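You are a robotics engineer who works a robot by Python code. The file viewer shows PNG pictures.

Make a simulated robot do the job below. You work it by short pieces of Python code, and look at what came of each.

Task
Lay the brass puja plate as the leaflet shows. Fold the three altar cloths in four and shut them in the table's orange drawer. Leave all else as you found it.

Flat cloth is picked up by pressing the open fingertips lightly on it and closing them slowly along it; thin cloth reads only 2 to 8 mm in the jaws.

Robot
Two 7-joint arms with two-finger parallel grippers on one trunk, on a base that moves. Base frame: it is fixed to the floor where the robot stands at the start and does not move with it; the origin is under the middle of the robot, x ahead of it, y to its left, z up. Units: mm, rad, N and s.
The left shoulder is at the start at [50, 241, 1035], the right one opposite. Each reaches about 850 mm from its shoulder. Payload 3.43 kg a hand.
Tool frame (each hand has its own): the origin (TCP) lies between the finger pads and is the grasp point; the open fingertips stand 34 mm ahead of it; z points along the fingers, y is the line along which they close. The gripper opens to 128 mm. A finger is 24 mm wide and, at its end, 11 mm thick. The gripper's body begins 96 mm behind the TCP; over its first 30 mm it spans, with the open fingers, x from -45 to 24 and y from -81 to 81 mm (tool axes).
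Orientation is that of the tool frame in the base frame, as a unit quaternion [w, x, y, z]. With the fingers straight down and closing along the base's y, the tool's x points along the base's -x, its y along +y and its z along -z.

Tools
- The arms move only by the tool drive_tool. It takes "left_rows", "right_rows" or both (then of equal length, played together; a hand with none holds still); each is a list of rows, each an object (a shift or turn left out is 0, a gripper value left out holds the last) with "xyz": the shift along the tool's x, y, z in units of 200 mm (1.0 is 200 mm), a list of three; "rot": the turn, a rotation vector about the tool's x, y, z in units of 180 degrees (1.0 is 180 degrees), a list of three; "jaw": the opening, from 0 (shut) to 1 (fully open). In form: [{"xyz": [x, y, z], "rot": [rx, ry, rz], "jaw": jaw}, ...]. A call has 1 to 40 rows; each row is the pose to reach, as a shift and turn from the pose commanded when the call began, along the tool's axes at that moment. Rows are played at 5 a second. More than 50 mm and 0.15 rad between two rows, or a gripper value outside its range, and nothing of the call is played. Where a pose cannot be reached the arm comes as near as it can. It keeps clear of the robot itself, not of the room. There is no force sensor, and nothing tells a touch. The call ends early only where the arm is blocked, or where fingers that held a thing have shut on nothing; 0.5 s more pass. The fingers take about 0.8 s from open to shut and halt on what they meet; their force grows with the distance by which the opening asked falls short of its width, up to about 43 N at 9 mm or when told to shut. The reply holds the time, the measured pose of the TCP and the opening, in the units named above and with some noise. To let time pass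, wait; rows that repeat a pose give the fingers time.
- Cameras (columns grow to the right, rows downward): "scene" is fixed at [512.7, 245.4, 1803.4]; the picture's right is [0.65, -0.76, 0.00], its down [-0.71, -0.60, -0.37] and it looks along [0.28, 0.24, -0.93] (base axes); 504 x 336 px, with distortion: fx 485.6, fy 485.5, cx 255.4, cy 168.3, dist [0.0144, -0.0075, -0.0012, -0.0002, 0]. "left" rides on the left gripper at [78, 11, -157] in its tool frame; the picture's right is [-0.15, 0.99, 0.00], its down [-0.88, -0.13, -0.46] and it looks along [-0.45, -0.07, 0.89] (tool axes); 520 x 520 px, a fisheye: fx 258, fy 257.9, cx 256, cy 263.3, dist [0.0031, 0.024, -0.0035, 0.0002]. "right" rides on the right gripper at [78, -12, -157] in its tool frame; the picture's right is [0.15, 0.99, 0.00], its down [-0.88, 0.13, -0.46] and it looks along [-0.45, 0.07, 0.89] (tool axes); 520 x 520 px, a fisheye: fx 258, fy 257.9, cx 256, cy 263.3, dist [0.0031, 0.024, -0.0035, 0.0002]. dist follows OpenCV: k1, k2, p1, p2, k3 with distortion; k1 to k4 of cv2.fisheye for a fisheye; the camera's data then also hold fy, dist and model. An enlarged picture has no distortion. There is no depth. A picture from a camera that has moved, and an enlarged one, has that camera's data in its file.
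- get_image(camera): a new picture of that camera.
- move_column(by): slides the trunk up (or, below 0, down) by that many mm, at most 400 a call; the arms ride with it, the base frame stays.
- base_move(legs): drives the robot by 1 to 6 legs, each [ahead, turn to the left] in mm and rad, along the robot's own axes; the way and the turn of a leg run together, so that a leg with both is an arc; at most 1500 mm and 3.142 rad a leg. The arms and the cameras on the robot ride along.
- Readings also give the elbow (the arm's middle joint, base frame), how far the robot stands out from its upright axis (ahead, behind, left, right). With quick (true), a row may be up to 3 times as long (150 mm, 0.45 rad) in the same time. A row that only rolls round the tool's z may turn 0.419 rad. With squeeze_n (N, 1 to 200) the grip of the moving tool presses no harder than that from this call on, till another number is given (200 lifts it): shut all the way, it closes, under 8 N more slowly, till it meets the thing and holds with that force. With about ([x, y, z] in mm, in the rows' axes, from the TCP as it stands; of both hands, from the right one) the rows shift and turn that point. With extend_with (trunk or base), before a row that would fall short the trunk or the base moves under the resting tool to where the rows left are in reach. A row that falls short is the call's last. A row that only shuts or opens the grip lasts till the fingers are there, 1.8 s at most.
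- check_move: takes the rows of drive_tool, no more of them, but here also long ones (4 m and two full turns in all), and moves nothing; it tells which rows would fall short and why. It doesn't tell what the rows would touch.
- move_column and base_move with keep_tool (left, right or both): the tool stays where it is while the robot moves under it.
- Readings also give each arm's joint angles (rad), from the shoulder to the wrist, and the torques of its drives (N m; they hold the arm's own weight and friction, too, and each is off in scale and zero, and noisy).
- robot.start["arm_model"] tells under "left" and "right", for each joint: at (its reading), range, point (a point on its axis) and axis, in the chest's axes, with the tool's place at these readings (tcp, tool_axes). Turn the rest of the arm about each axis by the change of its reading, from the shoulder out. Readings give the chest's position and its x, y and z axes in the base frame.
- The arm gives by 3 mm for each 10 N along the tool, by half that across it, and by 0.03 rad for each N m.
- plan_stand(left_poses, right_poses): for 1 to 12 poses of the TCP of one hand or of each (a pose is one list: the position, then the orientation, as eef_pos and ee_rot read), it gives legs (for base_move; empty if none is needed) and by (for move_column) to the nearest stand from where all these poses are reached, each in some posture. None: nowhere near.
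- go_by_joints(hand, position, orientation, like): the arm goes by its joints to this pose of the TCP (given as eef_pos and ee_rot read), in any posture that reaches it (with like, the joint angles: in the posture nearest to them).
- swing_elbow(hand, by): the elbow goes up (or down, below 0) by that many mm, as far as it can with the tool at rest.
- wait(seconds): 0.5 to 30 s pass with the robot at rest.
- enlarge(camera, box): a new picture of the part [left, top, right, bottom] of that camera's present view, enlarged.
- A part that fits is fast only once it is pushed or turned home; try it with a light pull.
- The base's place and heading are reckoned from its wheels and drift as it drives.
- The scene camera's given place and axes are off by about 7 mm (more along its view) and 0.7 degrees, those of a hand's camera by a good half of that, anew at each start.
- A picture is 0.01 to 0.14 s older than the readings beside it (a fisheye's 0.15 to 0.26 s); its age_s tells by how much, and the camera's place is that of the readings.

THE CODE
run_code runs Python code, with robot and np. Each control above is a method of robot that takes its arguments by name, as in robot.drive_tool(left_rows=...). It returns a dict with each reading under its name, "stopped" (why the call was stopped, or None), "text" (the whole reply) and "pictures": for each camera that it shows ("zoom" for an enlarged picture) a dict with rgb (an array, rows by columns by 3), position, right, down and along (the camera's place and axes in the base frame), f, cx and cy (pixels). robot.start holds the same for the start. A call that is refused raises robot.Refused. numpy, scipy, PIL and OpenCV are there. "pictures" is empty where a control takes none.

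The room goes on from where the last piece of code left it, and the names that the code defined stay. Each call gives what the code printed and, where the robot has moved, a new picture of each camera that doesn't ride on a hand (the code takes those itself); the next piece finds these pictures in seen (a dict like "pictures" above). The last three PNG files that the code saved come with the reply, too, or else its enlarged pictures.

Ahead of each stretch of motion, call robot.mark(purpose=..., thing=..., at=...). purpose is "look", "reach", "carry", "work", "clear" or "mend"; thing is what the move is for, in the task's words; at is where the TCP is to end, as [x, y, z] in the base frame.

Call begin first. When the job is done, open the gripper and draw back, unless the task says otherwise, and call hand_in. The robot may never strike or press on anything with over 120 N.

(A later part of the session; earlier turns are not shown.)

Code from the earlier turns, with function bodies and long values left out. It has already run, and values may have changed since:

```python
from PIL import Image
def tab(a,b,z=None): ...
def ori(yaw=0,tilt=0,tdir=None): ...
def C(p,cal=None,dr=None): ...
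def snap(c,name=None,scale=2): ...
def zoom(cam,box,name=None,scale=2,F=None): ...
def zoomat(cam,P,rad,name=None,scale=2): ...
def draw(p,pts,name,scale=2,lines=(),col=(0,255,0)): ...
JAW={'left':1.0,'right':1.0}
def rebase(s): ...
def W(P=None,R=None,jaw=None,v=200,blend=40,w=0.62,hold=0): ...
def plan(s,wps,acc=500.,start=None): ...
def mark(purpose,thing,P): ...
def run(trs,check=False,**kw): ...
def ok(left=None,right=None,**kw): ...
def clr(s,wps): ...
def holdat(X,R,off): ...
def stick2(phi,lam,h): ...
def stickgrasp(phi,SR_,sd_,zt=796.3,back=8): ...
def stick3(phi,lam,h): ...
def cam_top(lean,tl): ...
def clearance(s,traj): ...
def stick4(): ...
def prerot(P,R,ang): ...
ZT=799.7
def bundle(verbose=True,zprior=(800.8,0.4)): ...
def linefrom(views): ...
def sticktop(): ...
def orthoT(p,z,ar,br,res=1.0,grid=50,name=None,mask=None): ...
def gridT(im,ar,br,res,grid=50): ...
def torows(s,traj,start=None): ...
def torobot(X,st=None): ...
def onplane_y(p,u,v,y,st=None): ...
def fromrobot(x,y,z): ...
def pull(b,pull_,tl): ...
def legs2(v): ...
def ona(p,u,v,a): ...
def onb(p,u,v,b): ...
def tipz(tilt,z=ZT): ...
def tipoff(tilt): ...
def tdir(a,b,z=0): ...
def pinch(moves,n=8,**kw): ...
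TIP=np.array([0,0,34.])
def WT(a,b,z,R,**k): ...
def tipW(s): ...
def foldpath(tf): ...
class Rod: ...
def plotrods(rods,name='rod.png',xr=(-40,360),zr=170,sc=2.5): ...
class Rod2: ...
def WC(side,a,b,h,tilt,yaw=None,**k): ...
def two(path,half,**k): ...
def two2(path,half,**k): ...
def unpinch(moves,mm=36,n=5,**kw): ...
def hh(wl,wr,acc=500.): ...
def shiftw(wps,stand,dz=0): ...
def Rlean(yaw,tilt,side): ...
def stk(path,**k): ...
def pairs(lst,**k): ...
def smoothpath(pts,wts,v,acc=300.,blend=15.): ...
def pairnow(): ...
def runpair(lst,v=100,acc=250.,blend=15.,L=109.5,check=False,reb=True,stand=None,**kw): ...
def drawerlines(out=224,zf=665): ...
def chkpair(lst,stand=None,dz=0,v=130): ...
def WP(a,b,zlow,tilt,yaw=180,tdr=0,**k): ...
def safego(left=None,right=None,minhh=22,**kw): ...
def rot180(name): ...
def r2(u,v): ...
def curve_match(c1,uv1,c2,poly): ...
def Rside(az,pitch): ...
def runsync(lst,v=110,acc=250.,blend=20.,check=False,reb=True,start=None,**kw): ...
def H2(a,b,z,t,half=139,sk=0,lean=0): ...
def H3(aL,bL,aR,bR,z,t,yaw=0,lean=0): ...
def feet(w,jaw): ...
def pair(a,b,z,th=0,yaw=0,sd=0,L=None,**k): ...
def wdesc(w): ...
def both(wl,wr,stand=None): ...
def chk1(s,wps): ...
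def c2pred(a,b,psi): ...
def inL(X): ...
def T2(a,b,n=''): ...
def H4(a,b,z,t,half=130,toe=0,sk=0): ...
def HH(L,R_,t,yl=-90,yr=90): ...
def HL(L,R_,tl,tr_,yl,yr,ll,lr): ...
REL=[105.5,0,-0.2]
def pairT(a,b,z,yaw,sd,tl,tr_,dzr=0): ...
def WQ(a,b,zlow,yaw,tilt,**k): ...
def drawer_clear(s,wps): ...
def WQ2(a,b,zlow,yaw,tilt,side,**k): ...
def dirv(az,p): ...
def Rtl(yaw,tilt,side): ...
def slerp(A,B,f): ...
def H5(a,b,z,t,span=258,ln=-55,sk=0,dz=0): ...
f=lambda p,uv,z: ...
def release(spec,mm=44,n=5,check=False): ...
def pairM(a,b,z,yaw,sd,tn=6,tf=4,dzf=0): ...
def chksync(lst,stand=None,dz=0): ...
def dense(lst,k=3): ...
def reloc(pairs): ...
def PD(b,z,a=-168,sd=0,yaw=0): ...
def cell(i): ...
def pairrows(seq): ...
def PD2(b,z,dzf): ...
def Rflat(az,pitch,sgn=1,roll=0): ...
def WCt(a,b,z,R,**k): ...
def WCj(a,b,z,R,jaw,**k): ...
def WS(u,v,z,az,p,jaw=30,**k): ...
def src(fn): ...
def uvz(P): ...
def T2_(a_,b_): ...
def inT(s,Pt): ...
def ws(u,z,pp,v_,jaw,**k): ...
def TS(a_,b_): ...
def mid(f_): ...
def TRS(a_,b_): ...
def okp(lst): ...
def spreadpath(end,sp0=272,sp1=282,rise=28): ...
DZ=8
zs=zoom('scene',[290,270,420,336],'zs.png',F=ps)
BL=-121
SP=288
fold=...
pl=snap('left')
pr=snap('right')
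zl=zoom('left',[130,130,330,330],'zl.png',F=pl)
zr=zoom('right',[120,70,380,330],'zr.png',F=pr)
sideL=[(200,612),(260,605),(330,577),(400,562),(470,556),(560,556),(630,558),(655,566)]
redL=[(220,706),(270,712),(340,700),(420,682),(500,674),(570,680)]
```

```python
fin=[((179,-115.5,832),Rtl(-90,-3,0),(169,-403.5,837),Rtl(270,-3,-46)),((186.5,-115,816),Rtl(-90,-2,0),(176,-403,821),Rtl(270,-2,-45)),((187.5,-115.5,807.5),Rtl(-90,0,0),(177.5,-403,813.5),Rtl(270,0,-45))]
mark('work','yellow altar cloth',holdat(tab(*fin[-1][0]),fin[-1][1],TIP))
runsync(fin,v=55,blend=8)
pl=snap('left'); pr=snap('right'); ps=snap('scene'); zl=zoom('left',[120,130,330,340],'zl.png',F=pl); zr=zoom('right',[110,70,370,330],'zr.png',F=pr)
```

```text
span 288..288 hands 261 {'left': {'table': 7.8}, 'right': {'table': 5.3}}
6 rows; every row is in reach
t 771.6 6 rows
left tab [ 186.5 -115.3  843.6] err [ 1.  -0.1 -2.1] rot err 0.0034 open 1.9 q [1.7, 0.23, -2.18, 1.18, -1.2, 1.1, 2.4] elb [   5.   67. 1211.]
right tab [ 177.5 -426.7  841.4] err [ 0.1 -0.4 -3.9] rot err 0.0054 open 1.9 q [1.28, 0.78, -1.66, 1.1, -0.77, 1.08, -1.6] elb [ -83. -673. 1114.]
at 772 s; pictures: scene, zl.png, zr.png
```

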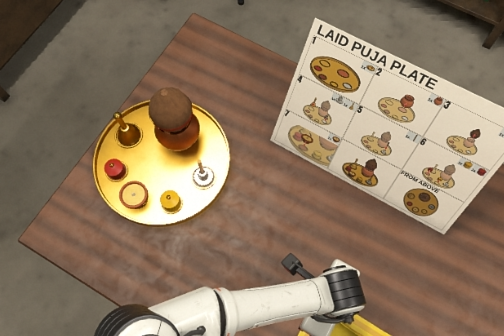

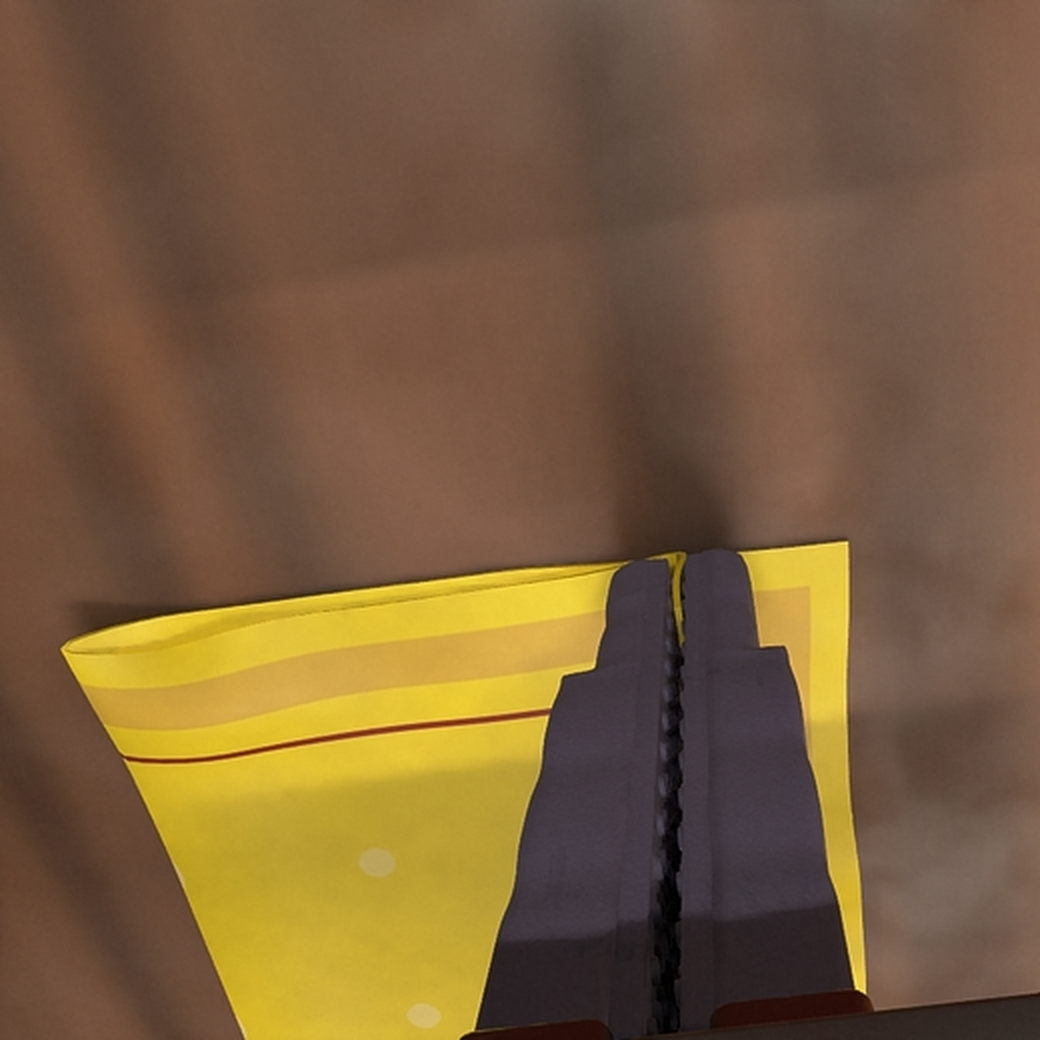

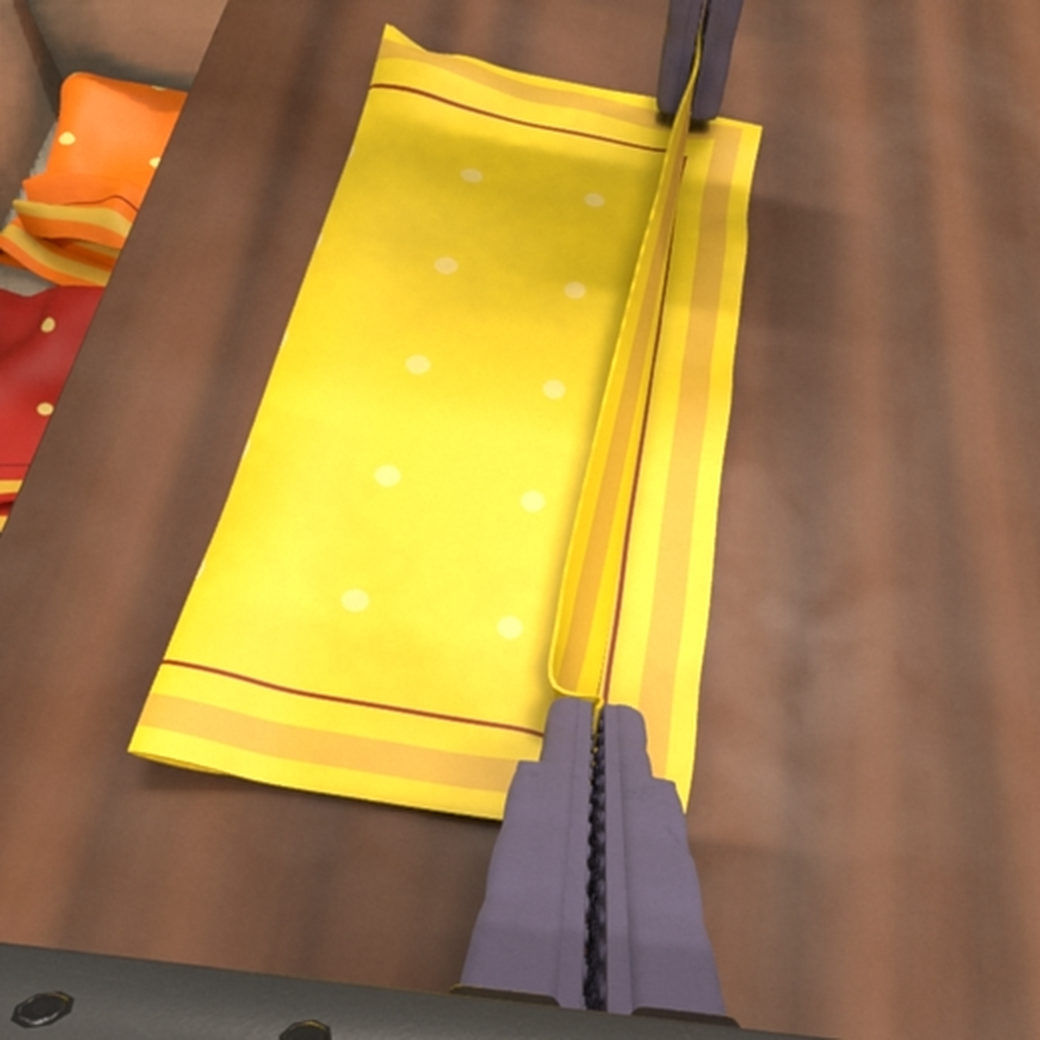

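```python
ps=zoomat('scene',tab(140,-265,800),200,'s.png')
pl=snap('left','l.png'); pr=snap('right','r.png')
print(tipW('left'),tipW('right'),JAW)
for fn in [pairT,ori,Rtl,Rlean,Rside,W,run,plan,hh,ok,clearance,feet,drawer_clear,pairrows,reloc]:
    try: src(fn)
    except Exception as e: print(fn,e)
```

```text
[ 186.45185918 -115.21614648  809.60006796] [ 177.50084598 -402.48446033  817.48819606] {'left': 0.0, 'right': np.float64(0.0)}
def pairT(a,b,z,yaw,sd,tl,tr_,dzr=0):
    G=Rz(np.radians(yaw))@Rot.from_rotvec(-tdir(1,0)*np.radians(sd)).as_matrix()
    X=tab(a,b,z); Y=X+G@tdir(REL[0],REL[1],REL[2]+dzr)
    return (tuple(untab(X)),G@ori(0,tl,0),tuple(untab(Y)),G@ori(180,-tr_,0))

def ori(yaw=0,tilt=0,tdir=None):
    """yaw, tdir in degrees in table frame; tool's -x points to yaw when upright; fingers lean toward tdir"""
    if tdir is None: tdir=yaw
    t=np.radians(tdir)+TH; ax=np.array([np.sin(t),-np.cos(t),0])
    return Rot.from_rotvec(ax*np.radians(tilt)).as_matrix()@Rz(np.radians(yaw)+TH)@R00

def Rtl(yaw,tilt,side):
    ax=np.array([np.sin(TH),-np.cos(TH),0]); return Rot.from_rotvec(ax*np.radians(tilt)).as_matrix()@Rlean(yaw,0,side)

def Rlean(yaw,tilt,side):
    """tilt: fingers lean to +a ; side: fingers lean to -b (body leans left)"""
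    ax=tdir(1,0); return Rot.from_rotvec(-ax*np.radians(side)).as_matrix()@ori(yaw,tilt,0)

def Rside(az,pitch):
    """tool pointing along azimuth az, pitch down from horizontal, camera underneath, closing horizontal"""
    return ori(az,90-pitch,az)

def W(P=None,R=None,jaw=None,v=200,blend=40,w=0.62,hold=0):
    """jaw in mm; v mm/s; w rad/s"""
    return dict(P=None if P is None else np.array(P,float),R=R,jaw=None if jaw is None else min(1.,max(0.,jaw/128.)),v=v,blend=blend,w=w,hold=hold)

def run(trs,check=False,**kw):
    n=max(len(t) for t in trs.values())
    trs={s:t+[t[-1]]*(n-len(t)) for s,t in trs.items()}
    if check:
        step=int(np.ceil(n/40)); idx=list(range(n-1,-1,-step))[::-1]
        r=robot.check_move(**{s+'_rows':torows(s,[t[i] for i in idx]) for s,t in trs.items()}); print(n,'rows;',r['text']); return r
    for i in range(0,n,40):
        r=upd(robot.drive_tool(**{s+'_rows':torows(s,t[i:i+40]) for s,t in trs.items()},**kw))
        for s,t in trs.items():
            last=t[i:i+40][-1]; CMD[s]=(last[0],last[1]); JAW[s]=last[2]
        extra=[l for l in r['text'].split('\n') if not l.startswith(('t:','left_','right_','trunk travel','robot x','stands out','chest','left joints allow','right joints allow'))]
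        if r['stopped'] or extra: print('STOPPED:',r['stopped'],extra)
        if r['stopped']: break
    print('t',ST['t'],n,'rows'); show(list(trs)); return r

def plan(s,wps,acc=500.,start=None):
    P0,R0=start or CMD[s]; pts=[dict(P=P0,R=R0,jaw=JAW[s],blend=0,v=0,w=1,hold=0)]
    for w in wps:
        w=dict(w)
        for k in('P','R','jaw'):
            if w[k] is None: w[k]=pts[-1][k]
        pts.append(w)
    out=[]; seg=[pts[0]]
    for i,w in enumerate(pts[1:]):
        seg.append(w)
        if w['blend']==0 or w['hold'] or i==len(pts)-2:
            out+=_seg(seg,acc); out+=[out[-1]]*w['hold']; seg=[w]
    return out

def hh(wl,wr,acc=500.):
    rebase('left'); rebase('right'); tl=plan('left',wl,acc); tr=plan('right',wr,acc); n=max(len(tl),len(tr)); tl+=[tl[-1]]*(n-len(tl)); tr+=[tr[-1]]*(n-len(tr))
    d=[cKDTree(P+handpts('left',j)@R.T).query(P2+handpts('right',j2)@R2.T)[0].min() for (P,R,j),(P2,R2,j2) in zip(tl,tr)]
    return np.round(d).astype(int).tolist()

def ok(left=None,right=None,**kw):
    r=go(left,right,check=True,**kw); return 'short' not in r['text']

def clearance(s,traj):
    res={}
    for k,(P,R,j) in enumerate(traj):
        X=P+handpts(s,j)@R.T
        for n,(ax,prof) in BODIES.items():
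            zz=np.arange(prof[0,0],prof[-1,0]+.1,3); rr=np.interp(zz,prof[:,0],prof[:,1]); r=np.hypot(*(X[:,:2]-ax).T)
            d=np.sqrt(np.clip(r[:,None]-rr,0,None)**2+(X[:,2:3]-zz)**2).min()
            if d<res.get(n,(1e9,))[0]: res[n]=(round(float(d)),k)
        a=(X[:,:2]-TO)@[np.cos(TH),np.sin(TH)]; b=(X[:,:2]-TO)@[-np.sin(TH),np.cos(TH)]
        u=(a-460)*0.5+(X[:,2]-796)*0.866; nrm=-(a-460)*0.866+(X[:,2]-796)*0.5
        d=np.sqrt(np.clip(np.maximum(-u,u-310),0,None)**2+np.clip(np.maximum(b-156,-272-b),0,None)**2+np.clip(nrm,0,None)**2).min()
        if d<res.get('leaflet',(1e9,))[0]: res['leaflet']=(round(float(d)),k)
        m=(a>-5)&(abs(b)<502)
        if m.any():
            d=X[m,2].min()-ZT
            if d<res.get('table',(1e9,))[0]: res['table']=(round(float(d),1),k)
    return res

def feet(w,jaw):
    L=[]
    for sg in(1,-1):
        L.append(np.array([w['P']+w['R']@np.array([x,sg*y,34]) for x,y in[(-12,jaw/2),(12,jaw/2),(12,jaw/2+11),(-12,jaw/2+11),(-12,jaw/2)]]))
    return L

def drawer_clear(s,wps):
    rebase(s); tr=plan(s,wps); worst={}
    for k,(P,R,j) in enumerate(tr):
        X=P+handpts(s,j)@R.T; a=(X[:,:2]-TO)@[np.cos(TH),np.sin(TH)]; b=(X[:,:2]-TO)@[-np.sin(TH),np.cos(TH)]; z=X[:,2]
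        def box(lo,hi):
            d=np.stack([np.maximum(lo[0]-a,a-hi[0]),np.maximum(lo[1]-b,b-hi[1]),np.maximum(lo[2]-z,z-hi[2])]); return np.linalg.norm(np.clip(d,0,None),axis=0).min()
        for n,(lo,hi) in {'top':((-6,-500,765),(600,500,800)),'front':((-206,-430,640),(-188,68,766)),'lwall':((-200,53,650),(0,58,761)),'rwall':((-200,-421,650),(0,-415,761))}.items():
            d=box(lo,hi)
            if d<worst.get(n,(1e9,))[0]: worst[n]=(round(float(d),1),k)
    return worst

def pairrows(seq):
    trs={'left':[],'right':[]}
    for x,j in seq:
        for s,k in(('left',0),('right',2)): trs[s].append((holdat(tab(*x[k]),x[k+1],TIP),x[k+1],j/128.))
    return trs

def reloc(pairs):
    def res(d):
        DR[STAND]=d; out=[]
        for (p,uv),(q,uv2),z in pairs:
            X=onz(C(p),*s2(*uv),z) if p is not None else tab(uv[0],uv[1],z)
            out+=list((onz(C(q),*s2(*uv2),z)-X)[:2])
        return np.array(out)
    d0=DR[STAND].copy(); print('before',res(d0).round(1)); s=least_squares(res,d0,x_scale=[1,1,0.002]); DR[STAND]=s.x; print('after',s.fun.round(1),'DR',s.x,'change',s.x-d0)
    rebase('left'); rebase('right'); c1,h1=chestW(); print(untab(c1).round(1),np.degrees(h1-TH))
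at 772 s; pictures: s.png, l.png, r.png
```

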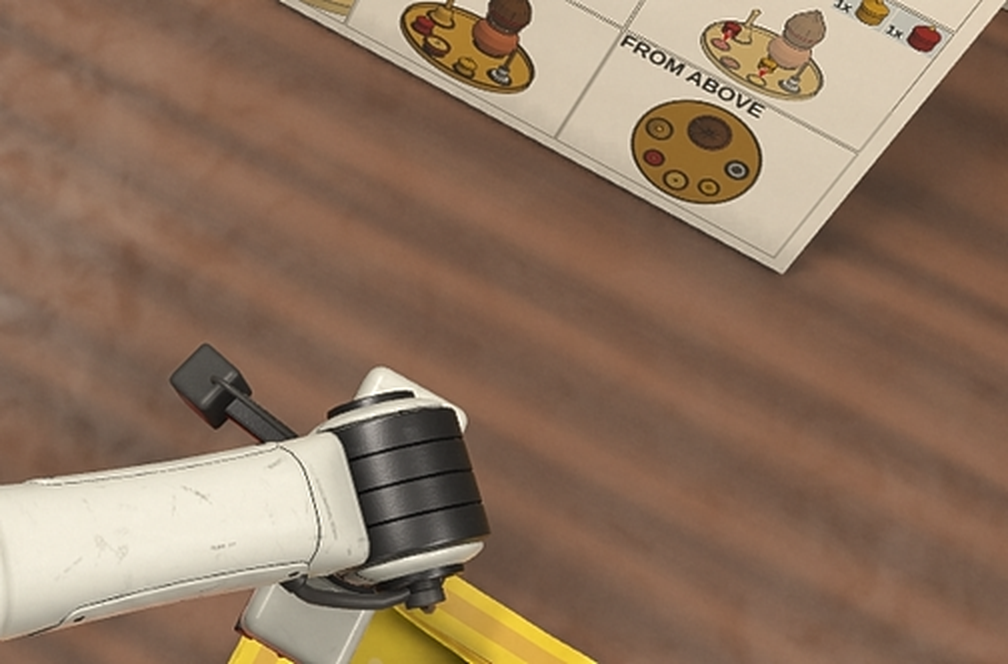

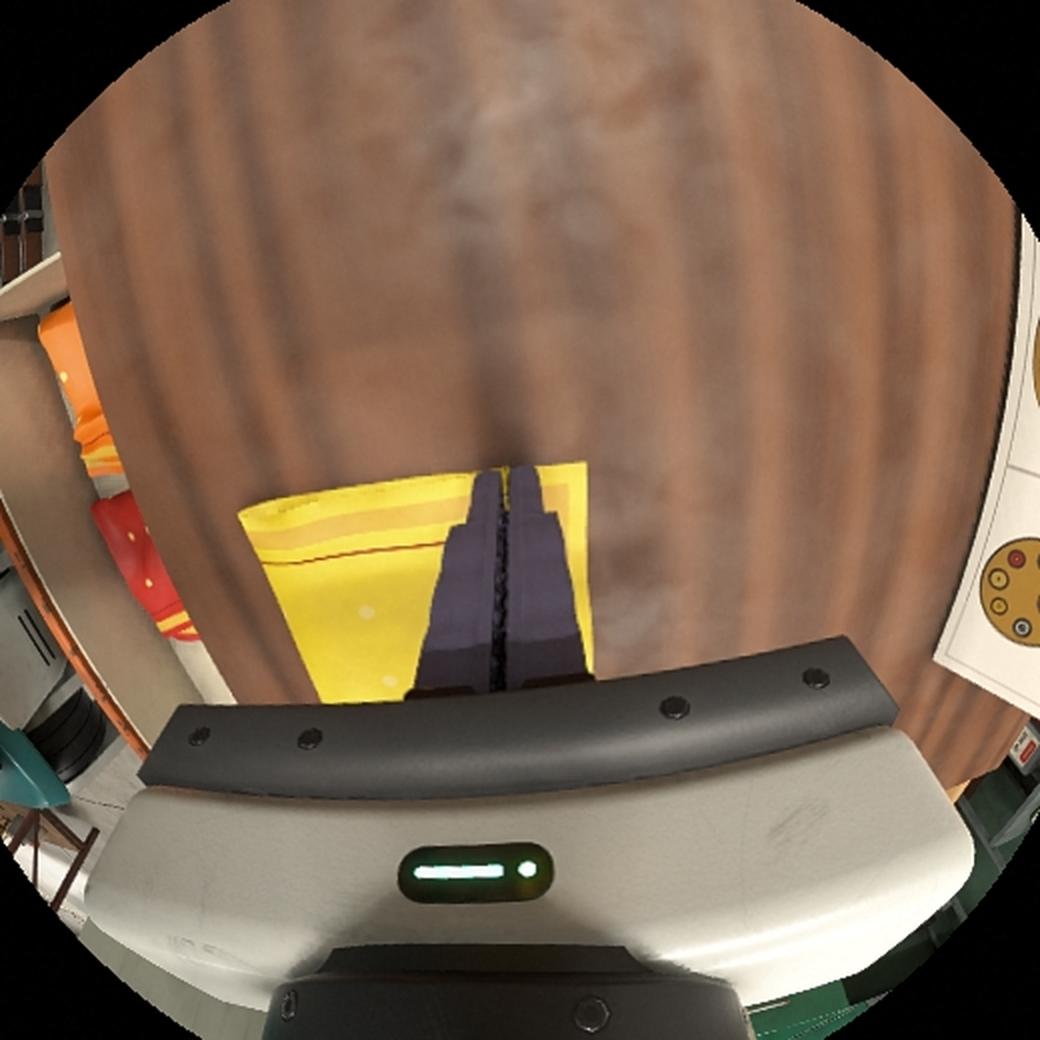

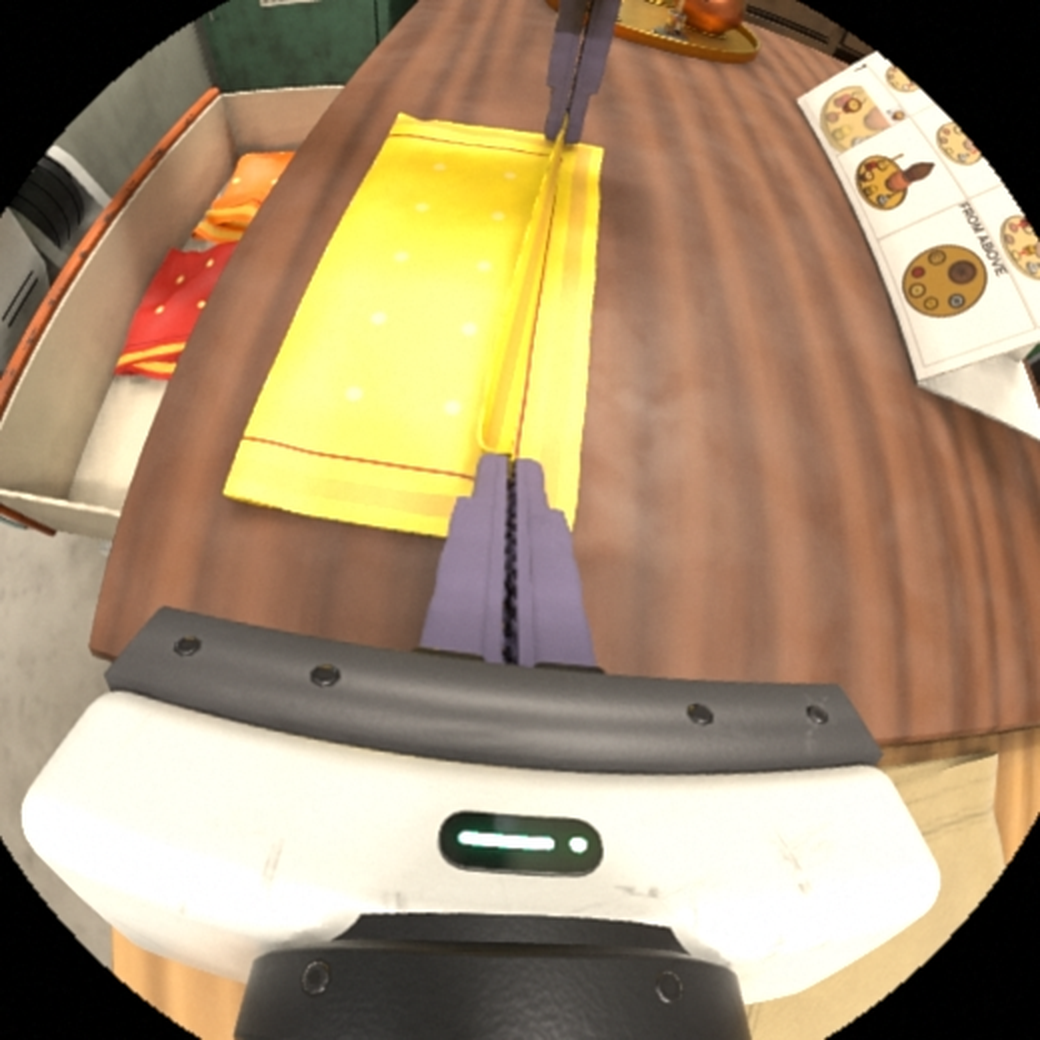

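```python
for uv in [(452,407),(468,329),(484,266),(499,215),(510,176),(353,394),(379,318),(402,257),(422,207),(441,167)]: print(f(pr,uv,802))
print('edge')
for uv in [(574,525),(580,480),(586,420),(592,350),(597,280),(601,210),(604,148)]: print(f(pr,uv,800.5))
print('fold')
for uv in [(224,494),(243,438),(300,310),(350,205),(399,116)]: print(f(pr,uv,803))
print('rightend')
for uv in [(224,494),(300,511),(380,526),(445,536)]: print(f(pr,uv,802))
print('left end')
for uv in [(240,513),(280,494),(350,483),(420,476),(470,472),(545,465),(587,462)]: print(f(pl,uv,801))
zl=zoom('left',[105,205,305,305],'zl.png'); zr=zoom('right',[190,40,320,100],'zr.png')
```

```text
[ 148.6 -361.2  802. ]
[ 149.  -313.6  802. ]
[ 150.5 -265.4  802. ]
[ 152.9 -216.2  802. ]
[ 154.6 -169.5  802. ]
[ 100.6 -360.2  802. ]
[ 102.1 -312.4  802. ]
[ 103.5 -264.9  802. ]
[ 104.7 -216.2  802. ]
[ 107.2 -167.6  802. ]
edge
[ 209.3 -410.1  800.5]
[ 210.6 -388.4  800.5]
[ 211.9 -356.8  800.5]
[ 213.4 -313.7  800.5]
[ 215.1 -260.3  800.5]
[ 217.3 -189.9  800.5]
[ 220.  -102.8  800.5]
fold
[  51.4 -418.2  803. ]
[  52.4 -389.7  803. ]
[  57.6 -311.3  803. ]
[  58.8 -219.5  803. ]
[ 59.7 -96.1 803. ]
rightend
[  50.8 -417.9  802. ]
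[  90.2 -420.9  802. ]
[ 127.  -422.6  802. ]
[ 155.  -423.1  802. ]
left end
[  58.6 -107.3  801. ]
[  83.5 -101.6  801. ]
[ 118.6 -102.1  801. ]
[ 149.9 -104.1  801. ]
[ 171.  -105.6  801. ]
[ 202.1 -107.2  801. ]
[ 219.5 -108.3  801. ]
at 772 s; pictures: zl.png, zr.png
```

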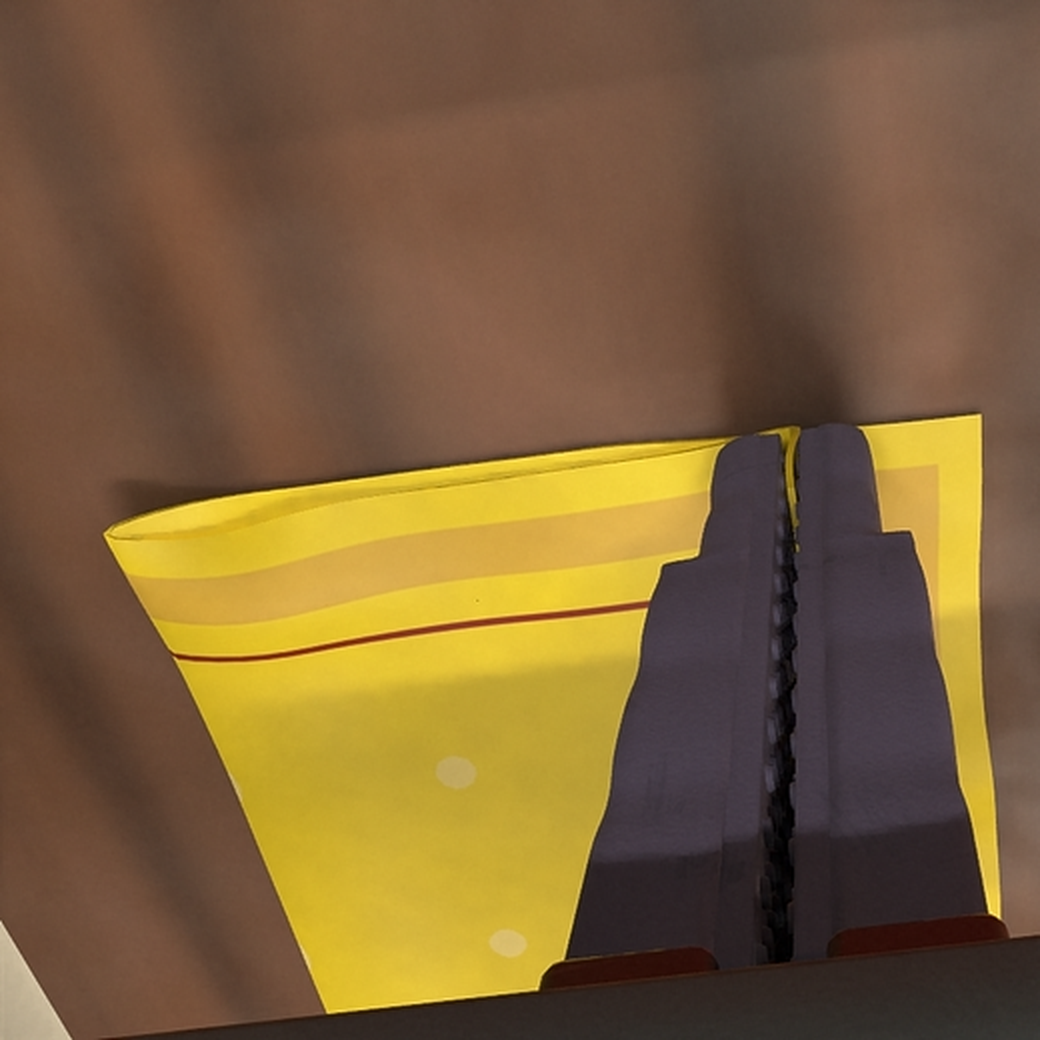

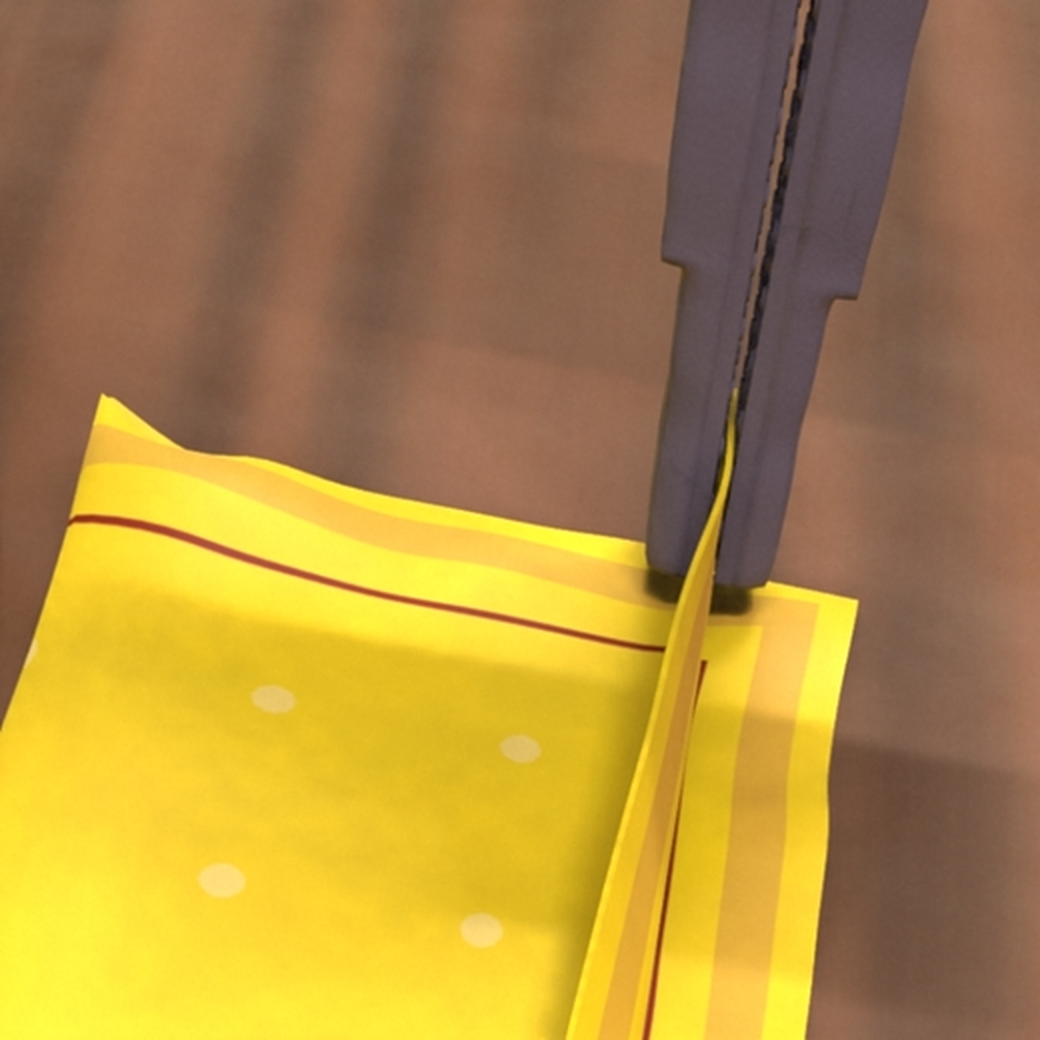

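```python
rebase('left'); rebase('right')
sp={'left':((22.5,0,0),Rtl(-90,0,0)),'right':((23,0,-1),Rtl(270,0,-45))}
mark('clear','yellow altar cloth',holdat(tab(209,-115,809.6),Rtl(-90,0,0),TIP))
r=release(sp)
pl=snap('left','l.png'); pr=snap('right','r.png')
```

```text
t 773.6 6 rows
left tab [ 210.  -114.6  842.2] err [-0.9 -0.8  1.4] rot err 0.0077 open 43.9 q [1.66, 0.19, -2.16, 1.04, -1.18, 1.13, 2.31] elb [   7.   52. 1199.]
right tab [ 200.8 -428.2  836.8] err [-0.6  1.6  3.7] rot err 0.0103 open 43.9 q [1.28, 0.68, -1.65, 0.94, -0.76, 1.14, -1.64] elb [ -66. -651. 1109.]
at 774 s; pictures: scene, l.png, r.png
```

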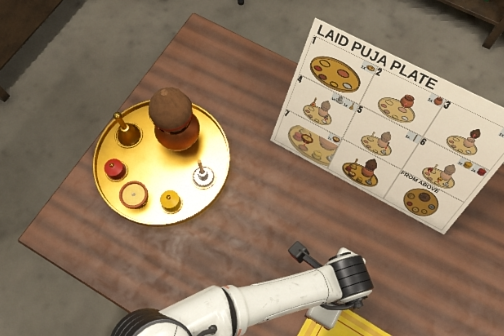

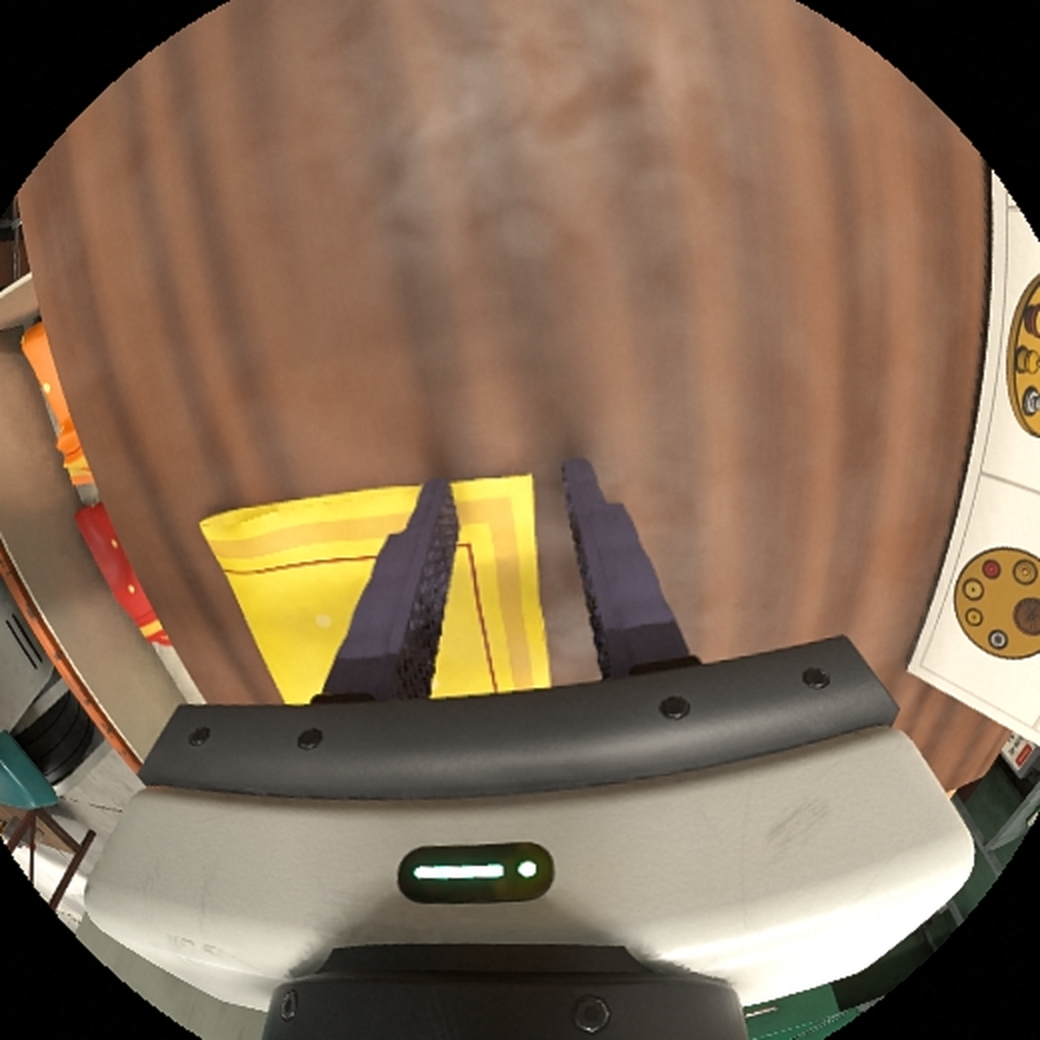

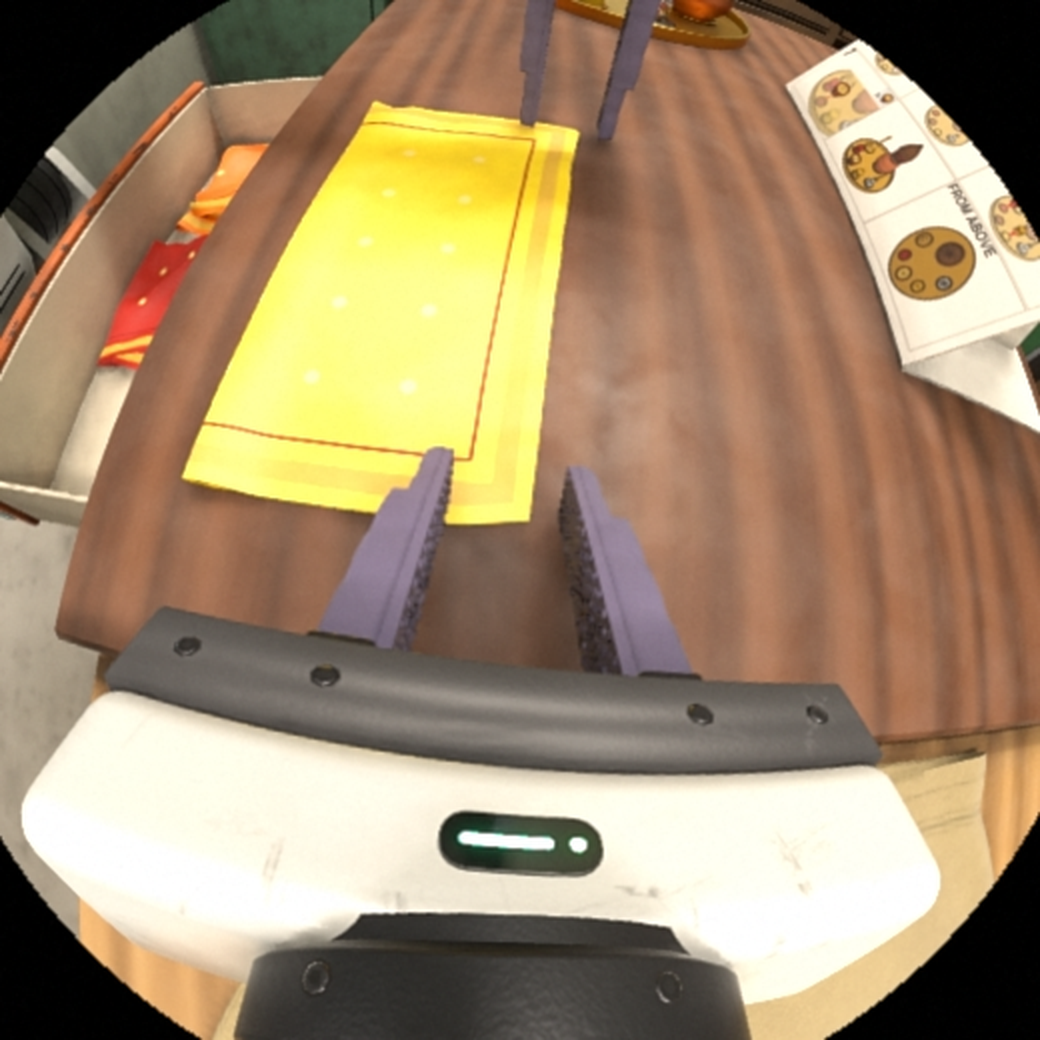

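```python
zl=zoom('left',[90,205,290,305],'zl.png'); zr=zoom('right',[175,35,305,95],'zr.png')
im=orthoT(pl,801.5,(20,260),(-220,-60),res=0.25,grid=20,name='o.png')
print(REL)
```

```text
[105.5, 0, -0.2]
at 774 s; pictures: zl.png, zr.png, o.png
```

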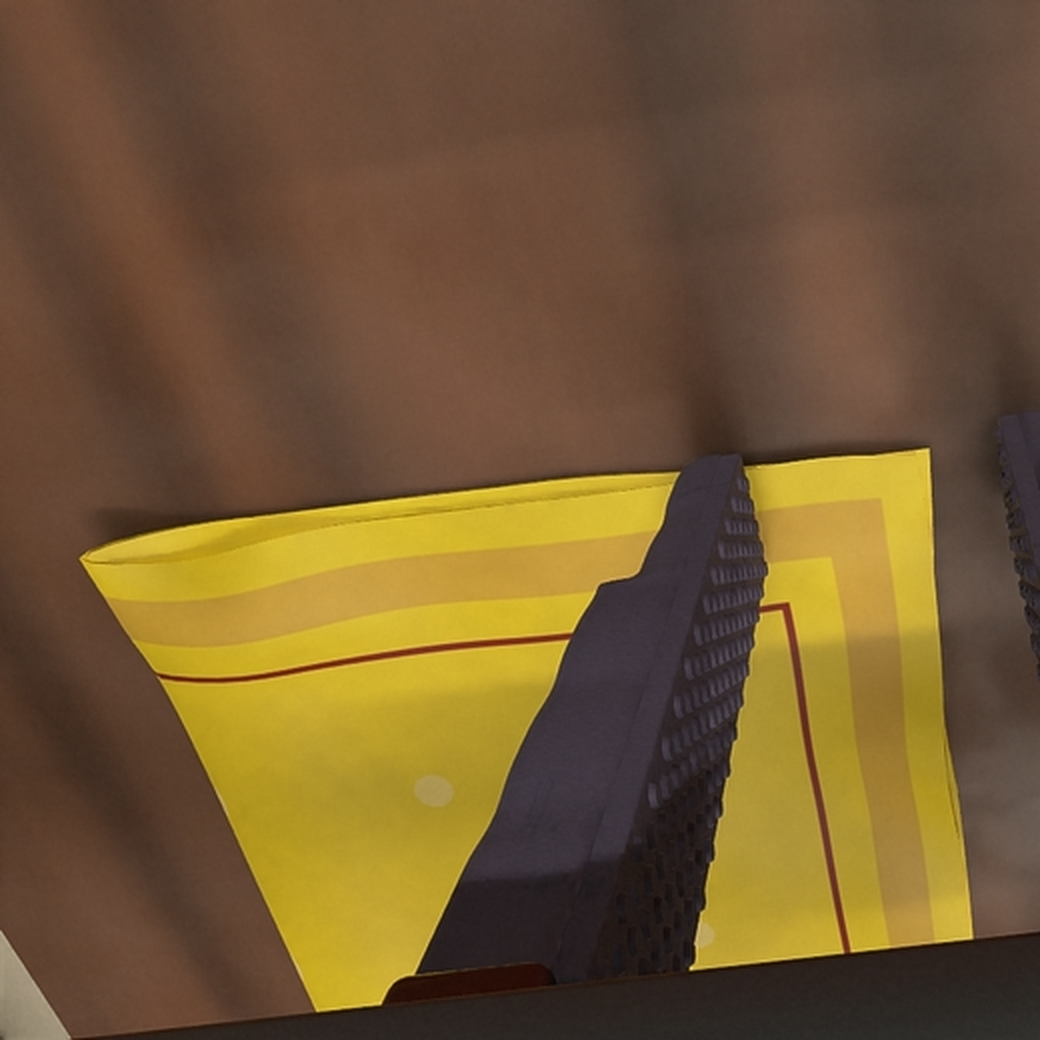

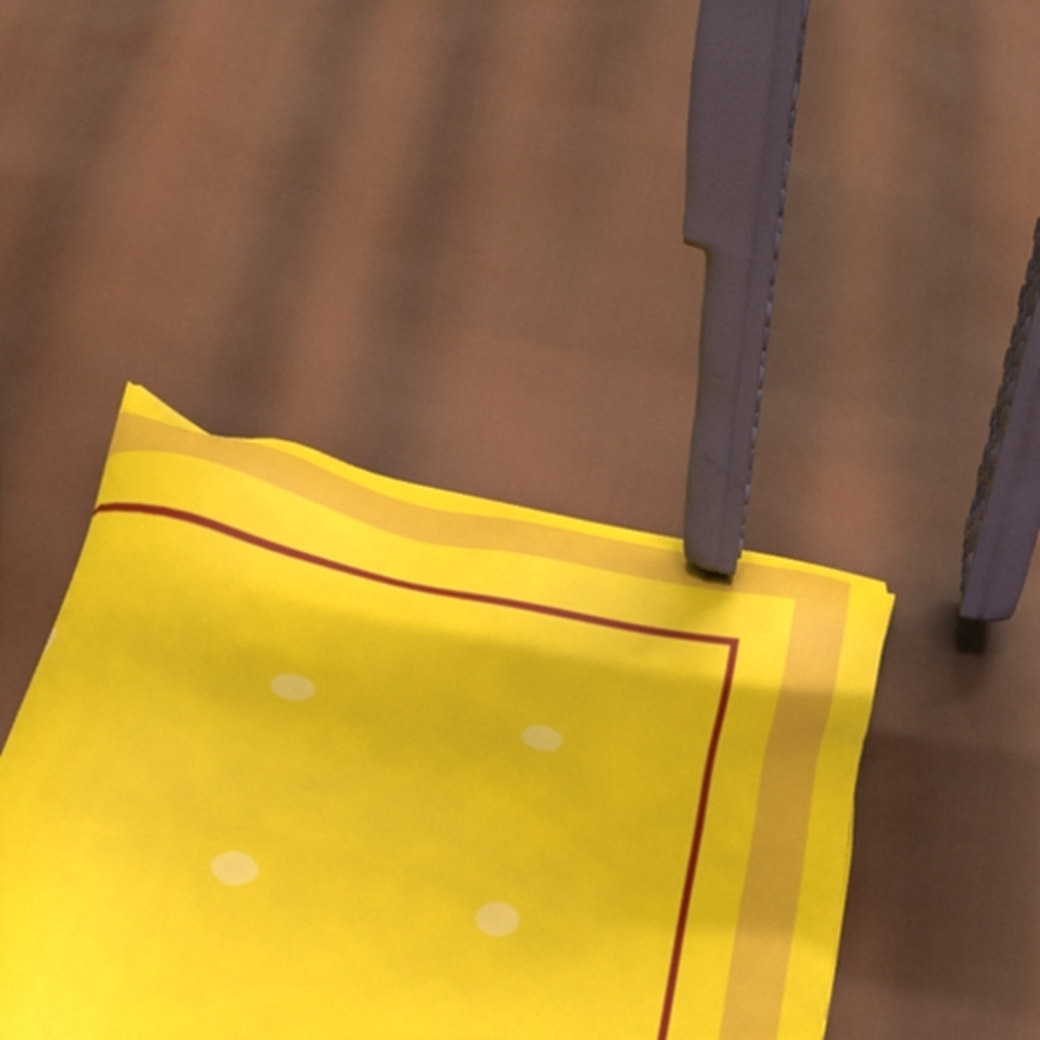

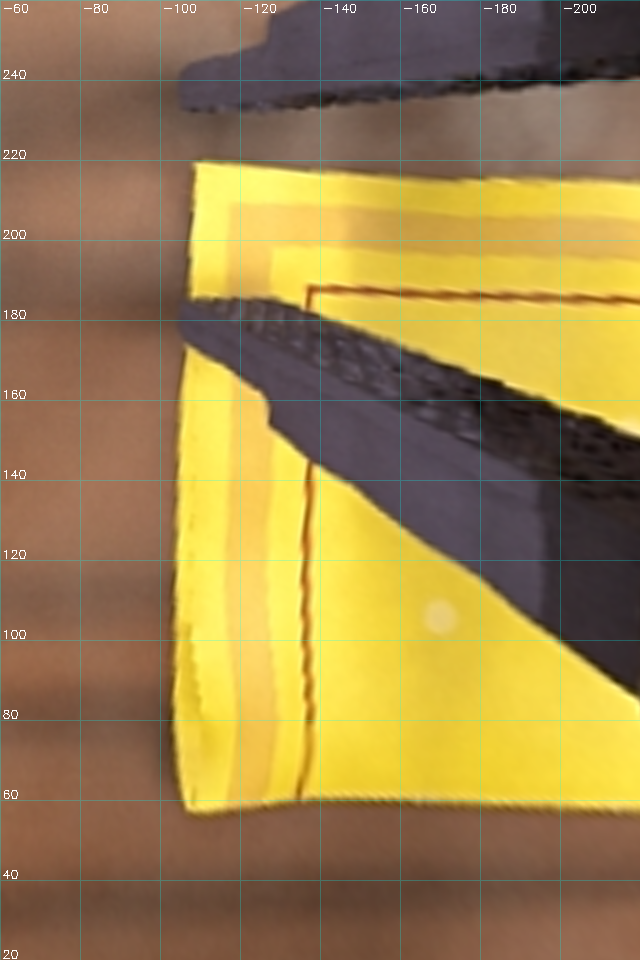

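```python
import linecache
ks=sorted(int(k[4:]) for k in linecache.cache if k.startswith('code') and k[4:].isdigit())
print(ks[0],ks[-1])
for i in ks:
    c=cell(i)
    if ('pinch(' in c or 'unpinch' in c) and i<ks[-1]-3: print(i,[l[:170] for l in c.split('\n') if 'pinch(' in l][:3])
```

```text
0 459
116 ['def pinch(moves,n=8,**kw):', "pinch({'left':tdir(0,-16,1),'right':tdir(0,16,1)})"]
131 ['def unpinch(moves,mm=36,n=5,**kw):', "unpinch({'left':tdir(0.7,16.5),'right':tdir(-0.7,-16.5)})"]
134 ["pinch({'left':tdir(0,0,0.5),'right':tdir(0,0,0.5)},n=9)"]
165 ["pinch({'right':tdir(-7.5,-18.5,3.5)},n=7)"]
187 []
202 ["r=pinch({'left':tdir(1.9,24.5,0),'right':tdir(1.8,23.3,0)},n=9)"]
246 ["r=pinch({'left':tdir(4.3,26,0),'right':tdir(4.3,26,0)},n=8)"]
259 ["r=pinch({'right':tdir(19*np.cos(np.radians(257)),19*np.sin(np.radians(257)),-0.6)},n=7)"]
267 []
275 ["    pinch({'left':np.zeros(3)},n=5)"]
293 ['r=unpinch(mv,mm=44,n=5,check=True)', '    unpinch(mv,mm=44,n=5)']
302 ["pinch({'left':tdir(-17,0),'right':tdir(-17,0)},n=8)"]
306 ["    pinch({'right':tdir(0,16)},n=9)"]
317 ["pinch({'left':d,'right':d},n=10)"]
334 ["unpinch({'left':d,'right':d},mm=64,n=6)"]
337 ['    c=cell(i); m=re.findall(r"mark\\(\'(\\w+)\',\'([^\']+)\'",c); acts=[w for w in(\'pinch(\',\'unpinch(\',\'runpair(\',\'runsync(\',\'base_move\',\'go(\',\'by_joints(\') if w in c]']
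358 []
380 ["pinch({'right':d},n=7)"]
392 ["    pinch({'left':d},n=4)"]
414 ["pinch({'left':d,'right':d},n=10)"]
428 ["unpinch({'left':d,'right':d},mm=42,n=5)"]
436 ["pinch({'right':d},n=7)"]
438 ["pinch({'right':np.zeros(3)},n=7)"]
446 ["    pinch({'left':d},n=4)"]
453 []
at 774 s; pictures: none, as the robot has not moved
```

```python
Ea,Eb=82.5,-141.
E1=pairM(Ea,Eb,ZT+26,0,0)
l=np.array(E1[0])
wl=[WT(209,-116,842,ori(-92,-1,0)),WT(l[0]+8,l[1],ZT+44,E1[1],jaw=40),WT(*l,E1[1])]
wr=[WT(203,-400,850,Rtl(275,0,-42)),WT(78,-295,ZT+60,E1[3],jaw=40,v=150,w=0.7),WT(74,-190,ZT+42,E1[3]),WT(*E1[2],E1[3])]
print(hh(wl,wr)); 
rebase('left'); rebase('right')
print(clearance('left',plan('left',wl)),clearance('right',plan('right',wr)))
print(ok(left=wl,right=wr))
for a in (-168,-160,-157):
    lay=[PD(-418,790,a=a),PD(-360,730,a=a),PD(-315,680,a=a)]
    print(a,{s:drawer_clear(s,[WT(x[k][0],x[k][1],1000,x[k+1]) for x in lay[:1]]+[WT(*x[k],x[k+1]) for x in lay]) for s,k in(('left',0),('right',2))})
```

```text
[259, 244, 227, 211, 182, 152, 127, 106, 90, 72, 52, 40, 46, 51, 48, 47, 41, 39]
{'pot': (330, 0), 'bell': (452, 0), 'stick': (268, 0), 'red': (431, 0), 'yellow': (304, 0), 'lamp': (358, 0), 'leaflet': (219, 0), 'table': (25.0, 14)} {'pot': (425, 17), 'bell': (526, 17), 'stick': (353, 17), 'red': (476, 17), 'yellow': (345, 17), 'lamp': (395, 17), 'leaflet': (259, 0), 'table': (20.8, 0)}
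18 rows; every row is in reach
True
-168 {'left': {'top': (14.7, 0), 'front': (105.8, 22), 'lwall': (241.3, 0), 'rwall': (8.4, 19)}, 'right': {'top': (9.5, 0), 'front': (5.2, 23), 'lwall': (290.9, 23), 'rwall': (7.4, 20)}}
-160 {'left': {'top': (12.9, 22), 'front': (112.9, 22), 'lwall': (241.5, 0), 'rwall': (8.4, 19)}, 'right': {'top': (9.5, 0), 'front': (13.2, 23), 'lwall': (290.9, 23), 'rwall': (7.4, 20)}}
-157 {'left': {'top': (10.4, 22), 'front': (115.7, 22), 'lwall': (241.5, 0), 'rwall': (8.4, 19)}, 'right': {'top': (9.5, 0), 'front': (15.8, 23), 'lwall': (290.9, 23), 'rwall': (7.4, 20)}}
at 774 s; pictures: scene
```

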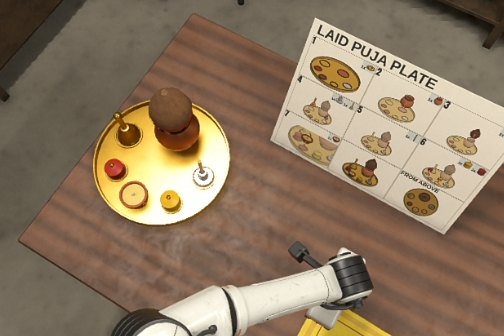

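```python
mark('reach','yellow altar cloth',wr[-1]['P'])
r=safego(left=wl,right=wr,minhh=28)
print(tipW('left'),tipW('right'))
E0=pairM(Ea,Eb,ZT+2,0,0); w1=WT(*E0[0],E0[1]); w2=WT(*E0[2],E0[3])
zl=zoom('left',[180,170,350,340]); zr=zoom('right',[180,150,350,320])
draw(zl,[],'zl.png',2,feet(w1,40)+feet(w2,40)); draw(zr,[],'zr.png',2,feet(w1,40)+feet(w2,40))
a=orthoT(zl,802.3,(40,240),(-200,-80),0.25,20); b=orthoT(zr,802.3,(40,240),(-200,-80),0.25,20)
Image.fromarray(np.hstack([a,b])).save('o.png')
```

```text
18 rows; every row is in reach
t 777.6 18 rows
left tab [ 190.3 -140.1  859.2] err [ 0.2 -0.9  0.2] rot err 0.0076 open 40.8 q [1.62, 0.18, -2.01, 1.04, -1.24, 1.27, 0.79] elb [   8.   49. 1190.]
right tab [  78.  -140.8  858.7] err [1.  0.  0.8] rot err 0.0047 open 41.0 q [1.61, -0.1, -1.92, 1.35, -1.56, 1.23, -1.69] elb [ 1.000e+00 -4.210e+02  1.189e+03]
[ 188.0549503  -140.31485787  825.27653513] [  81.52455435 -140.98746531  824.88430379]
at 778 s; pictures: scene, zl.png, zr.png, o.png
```

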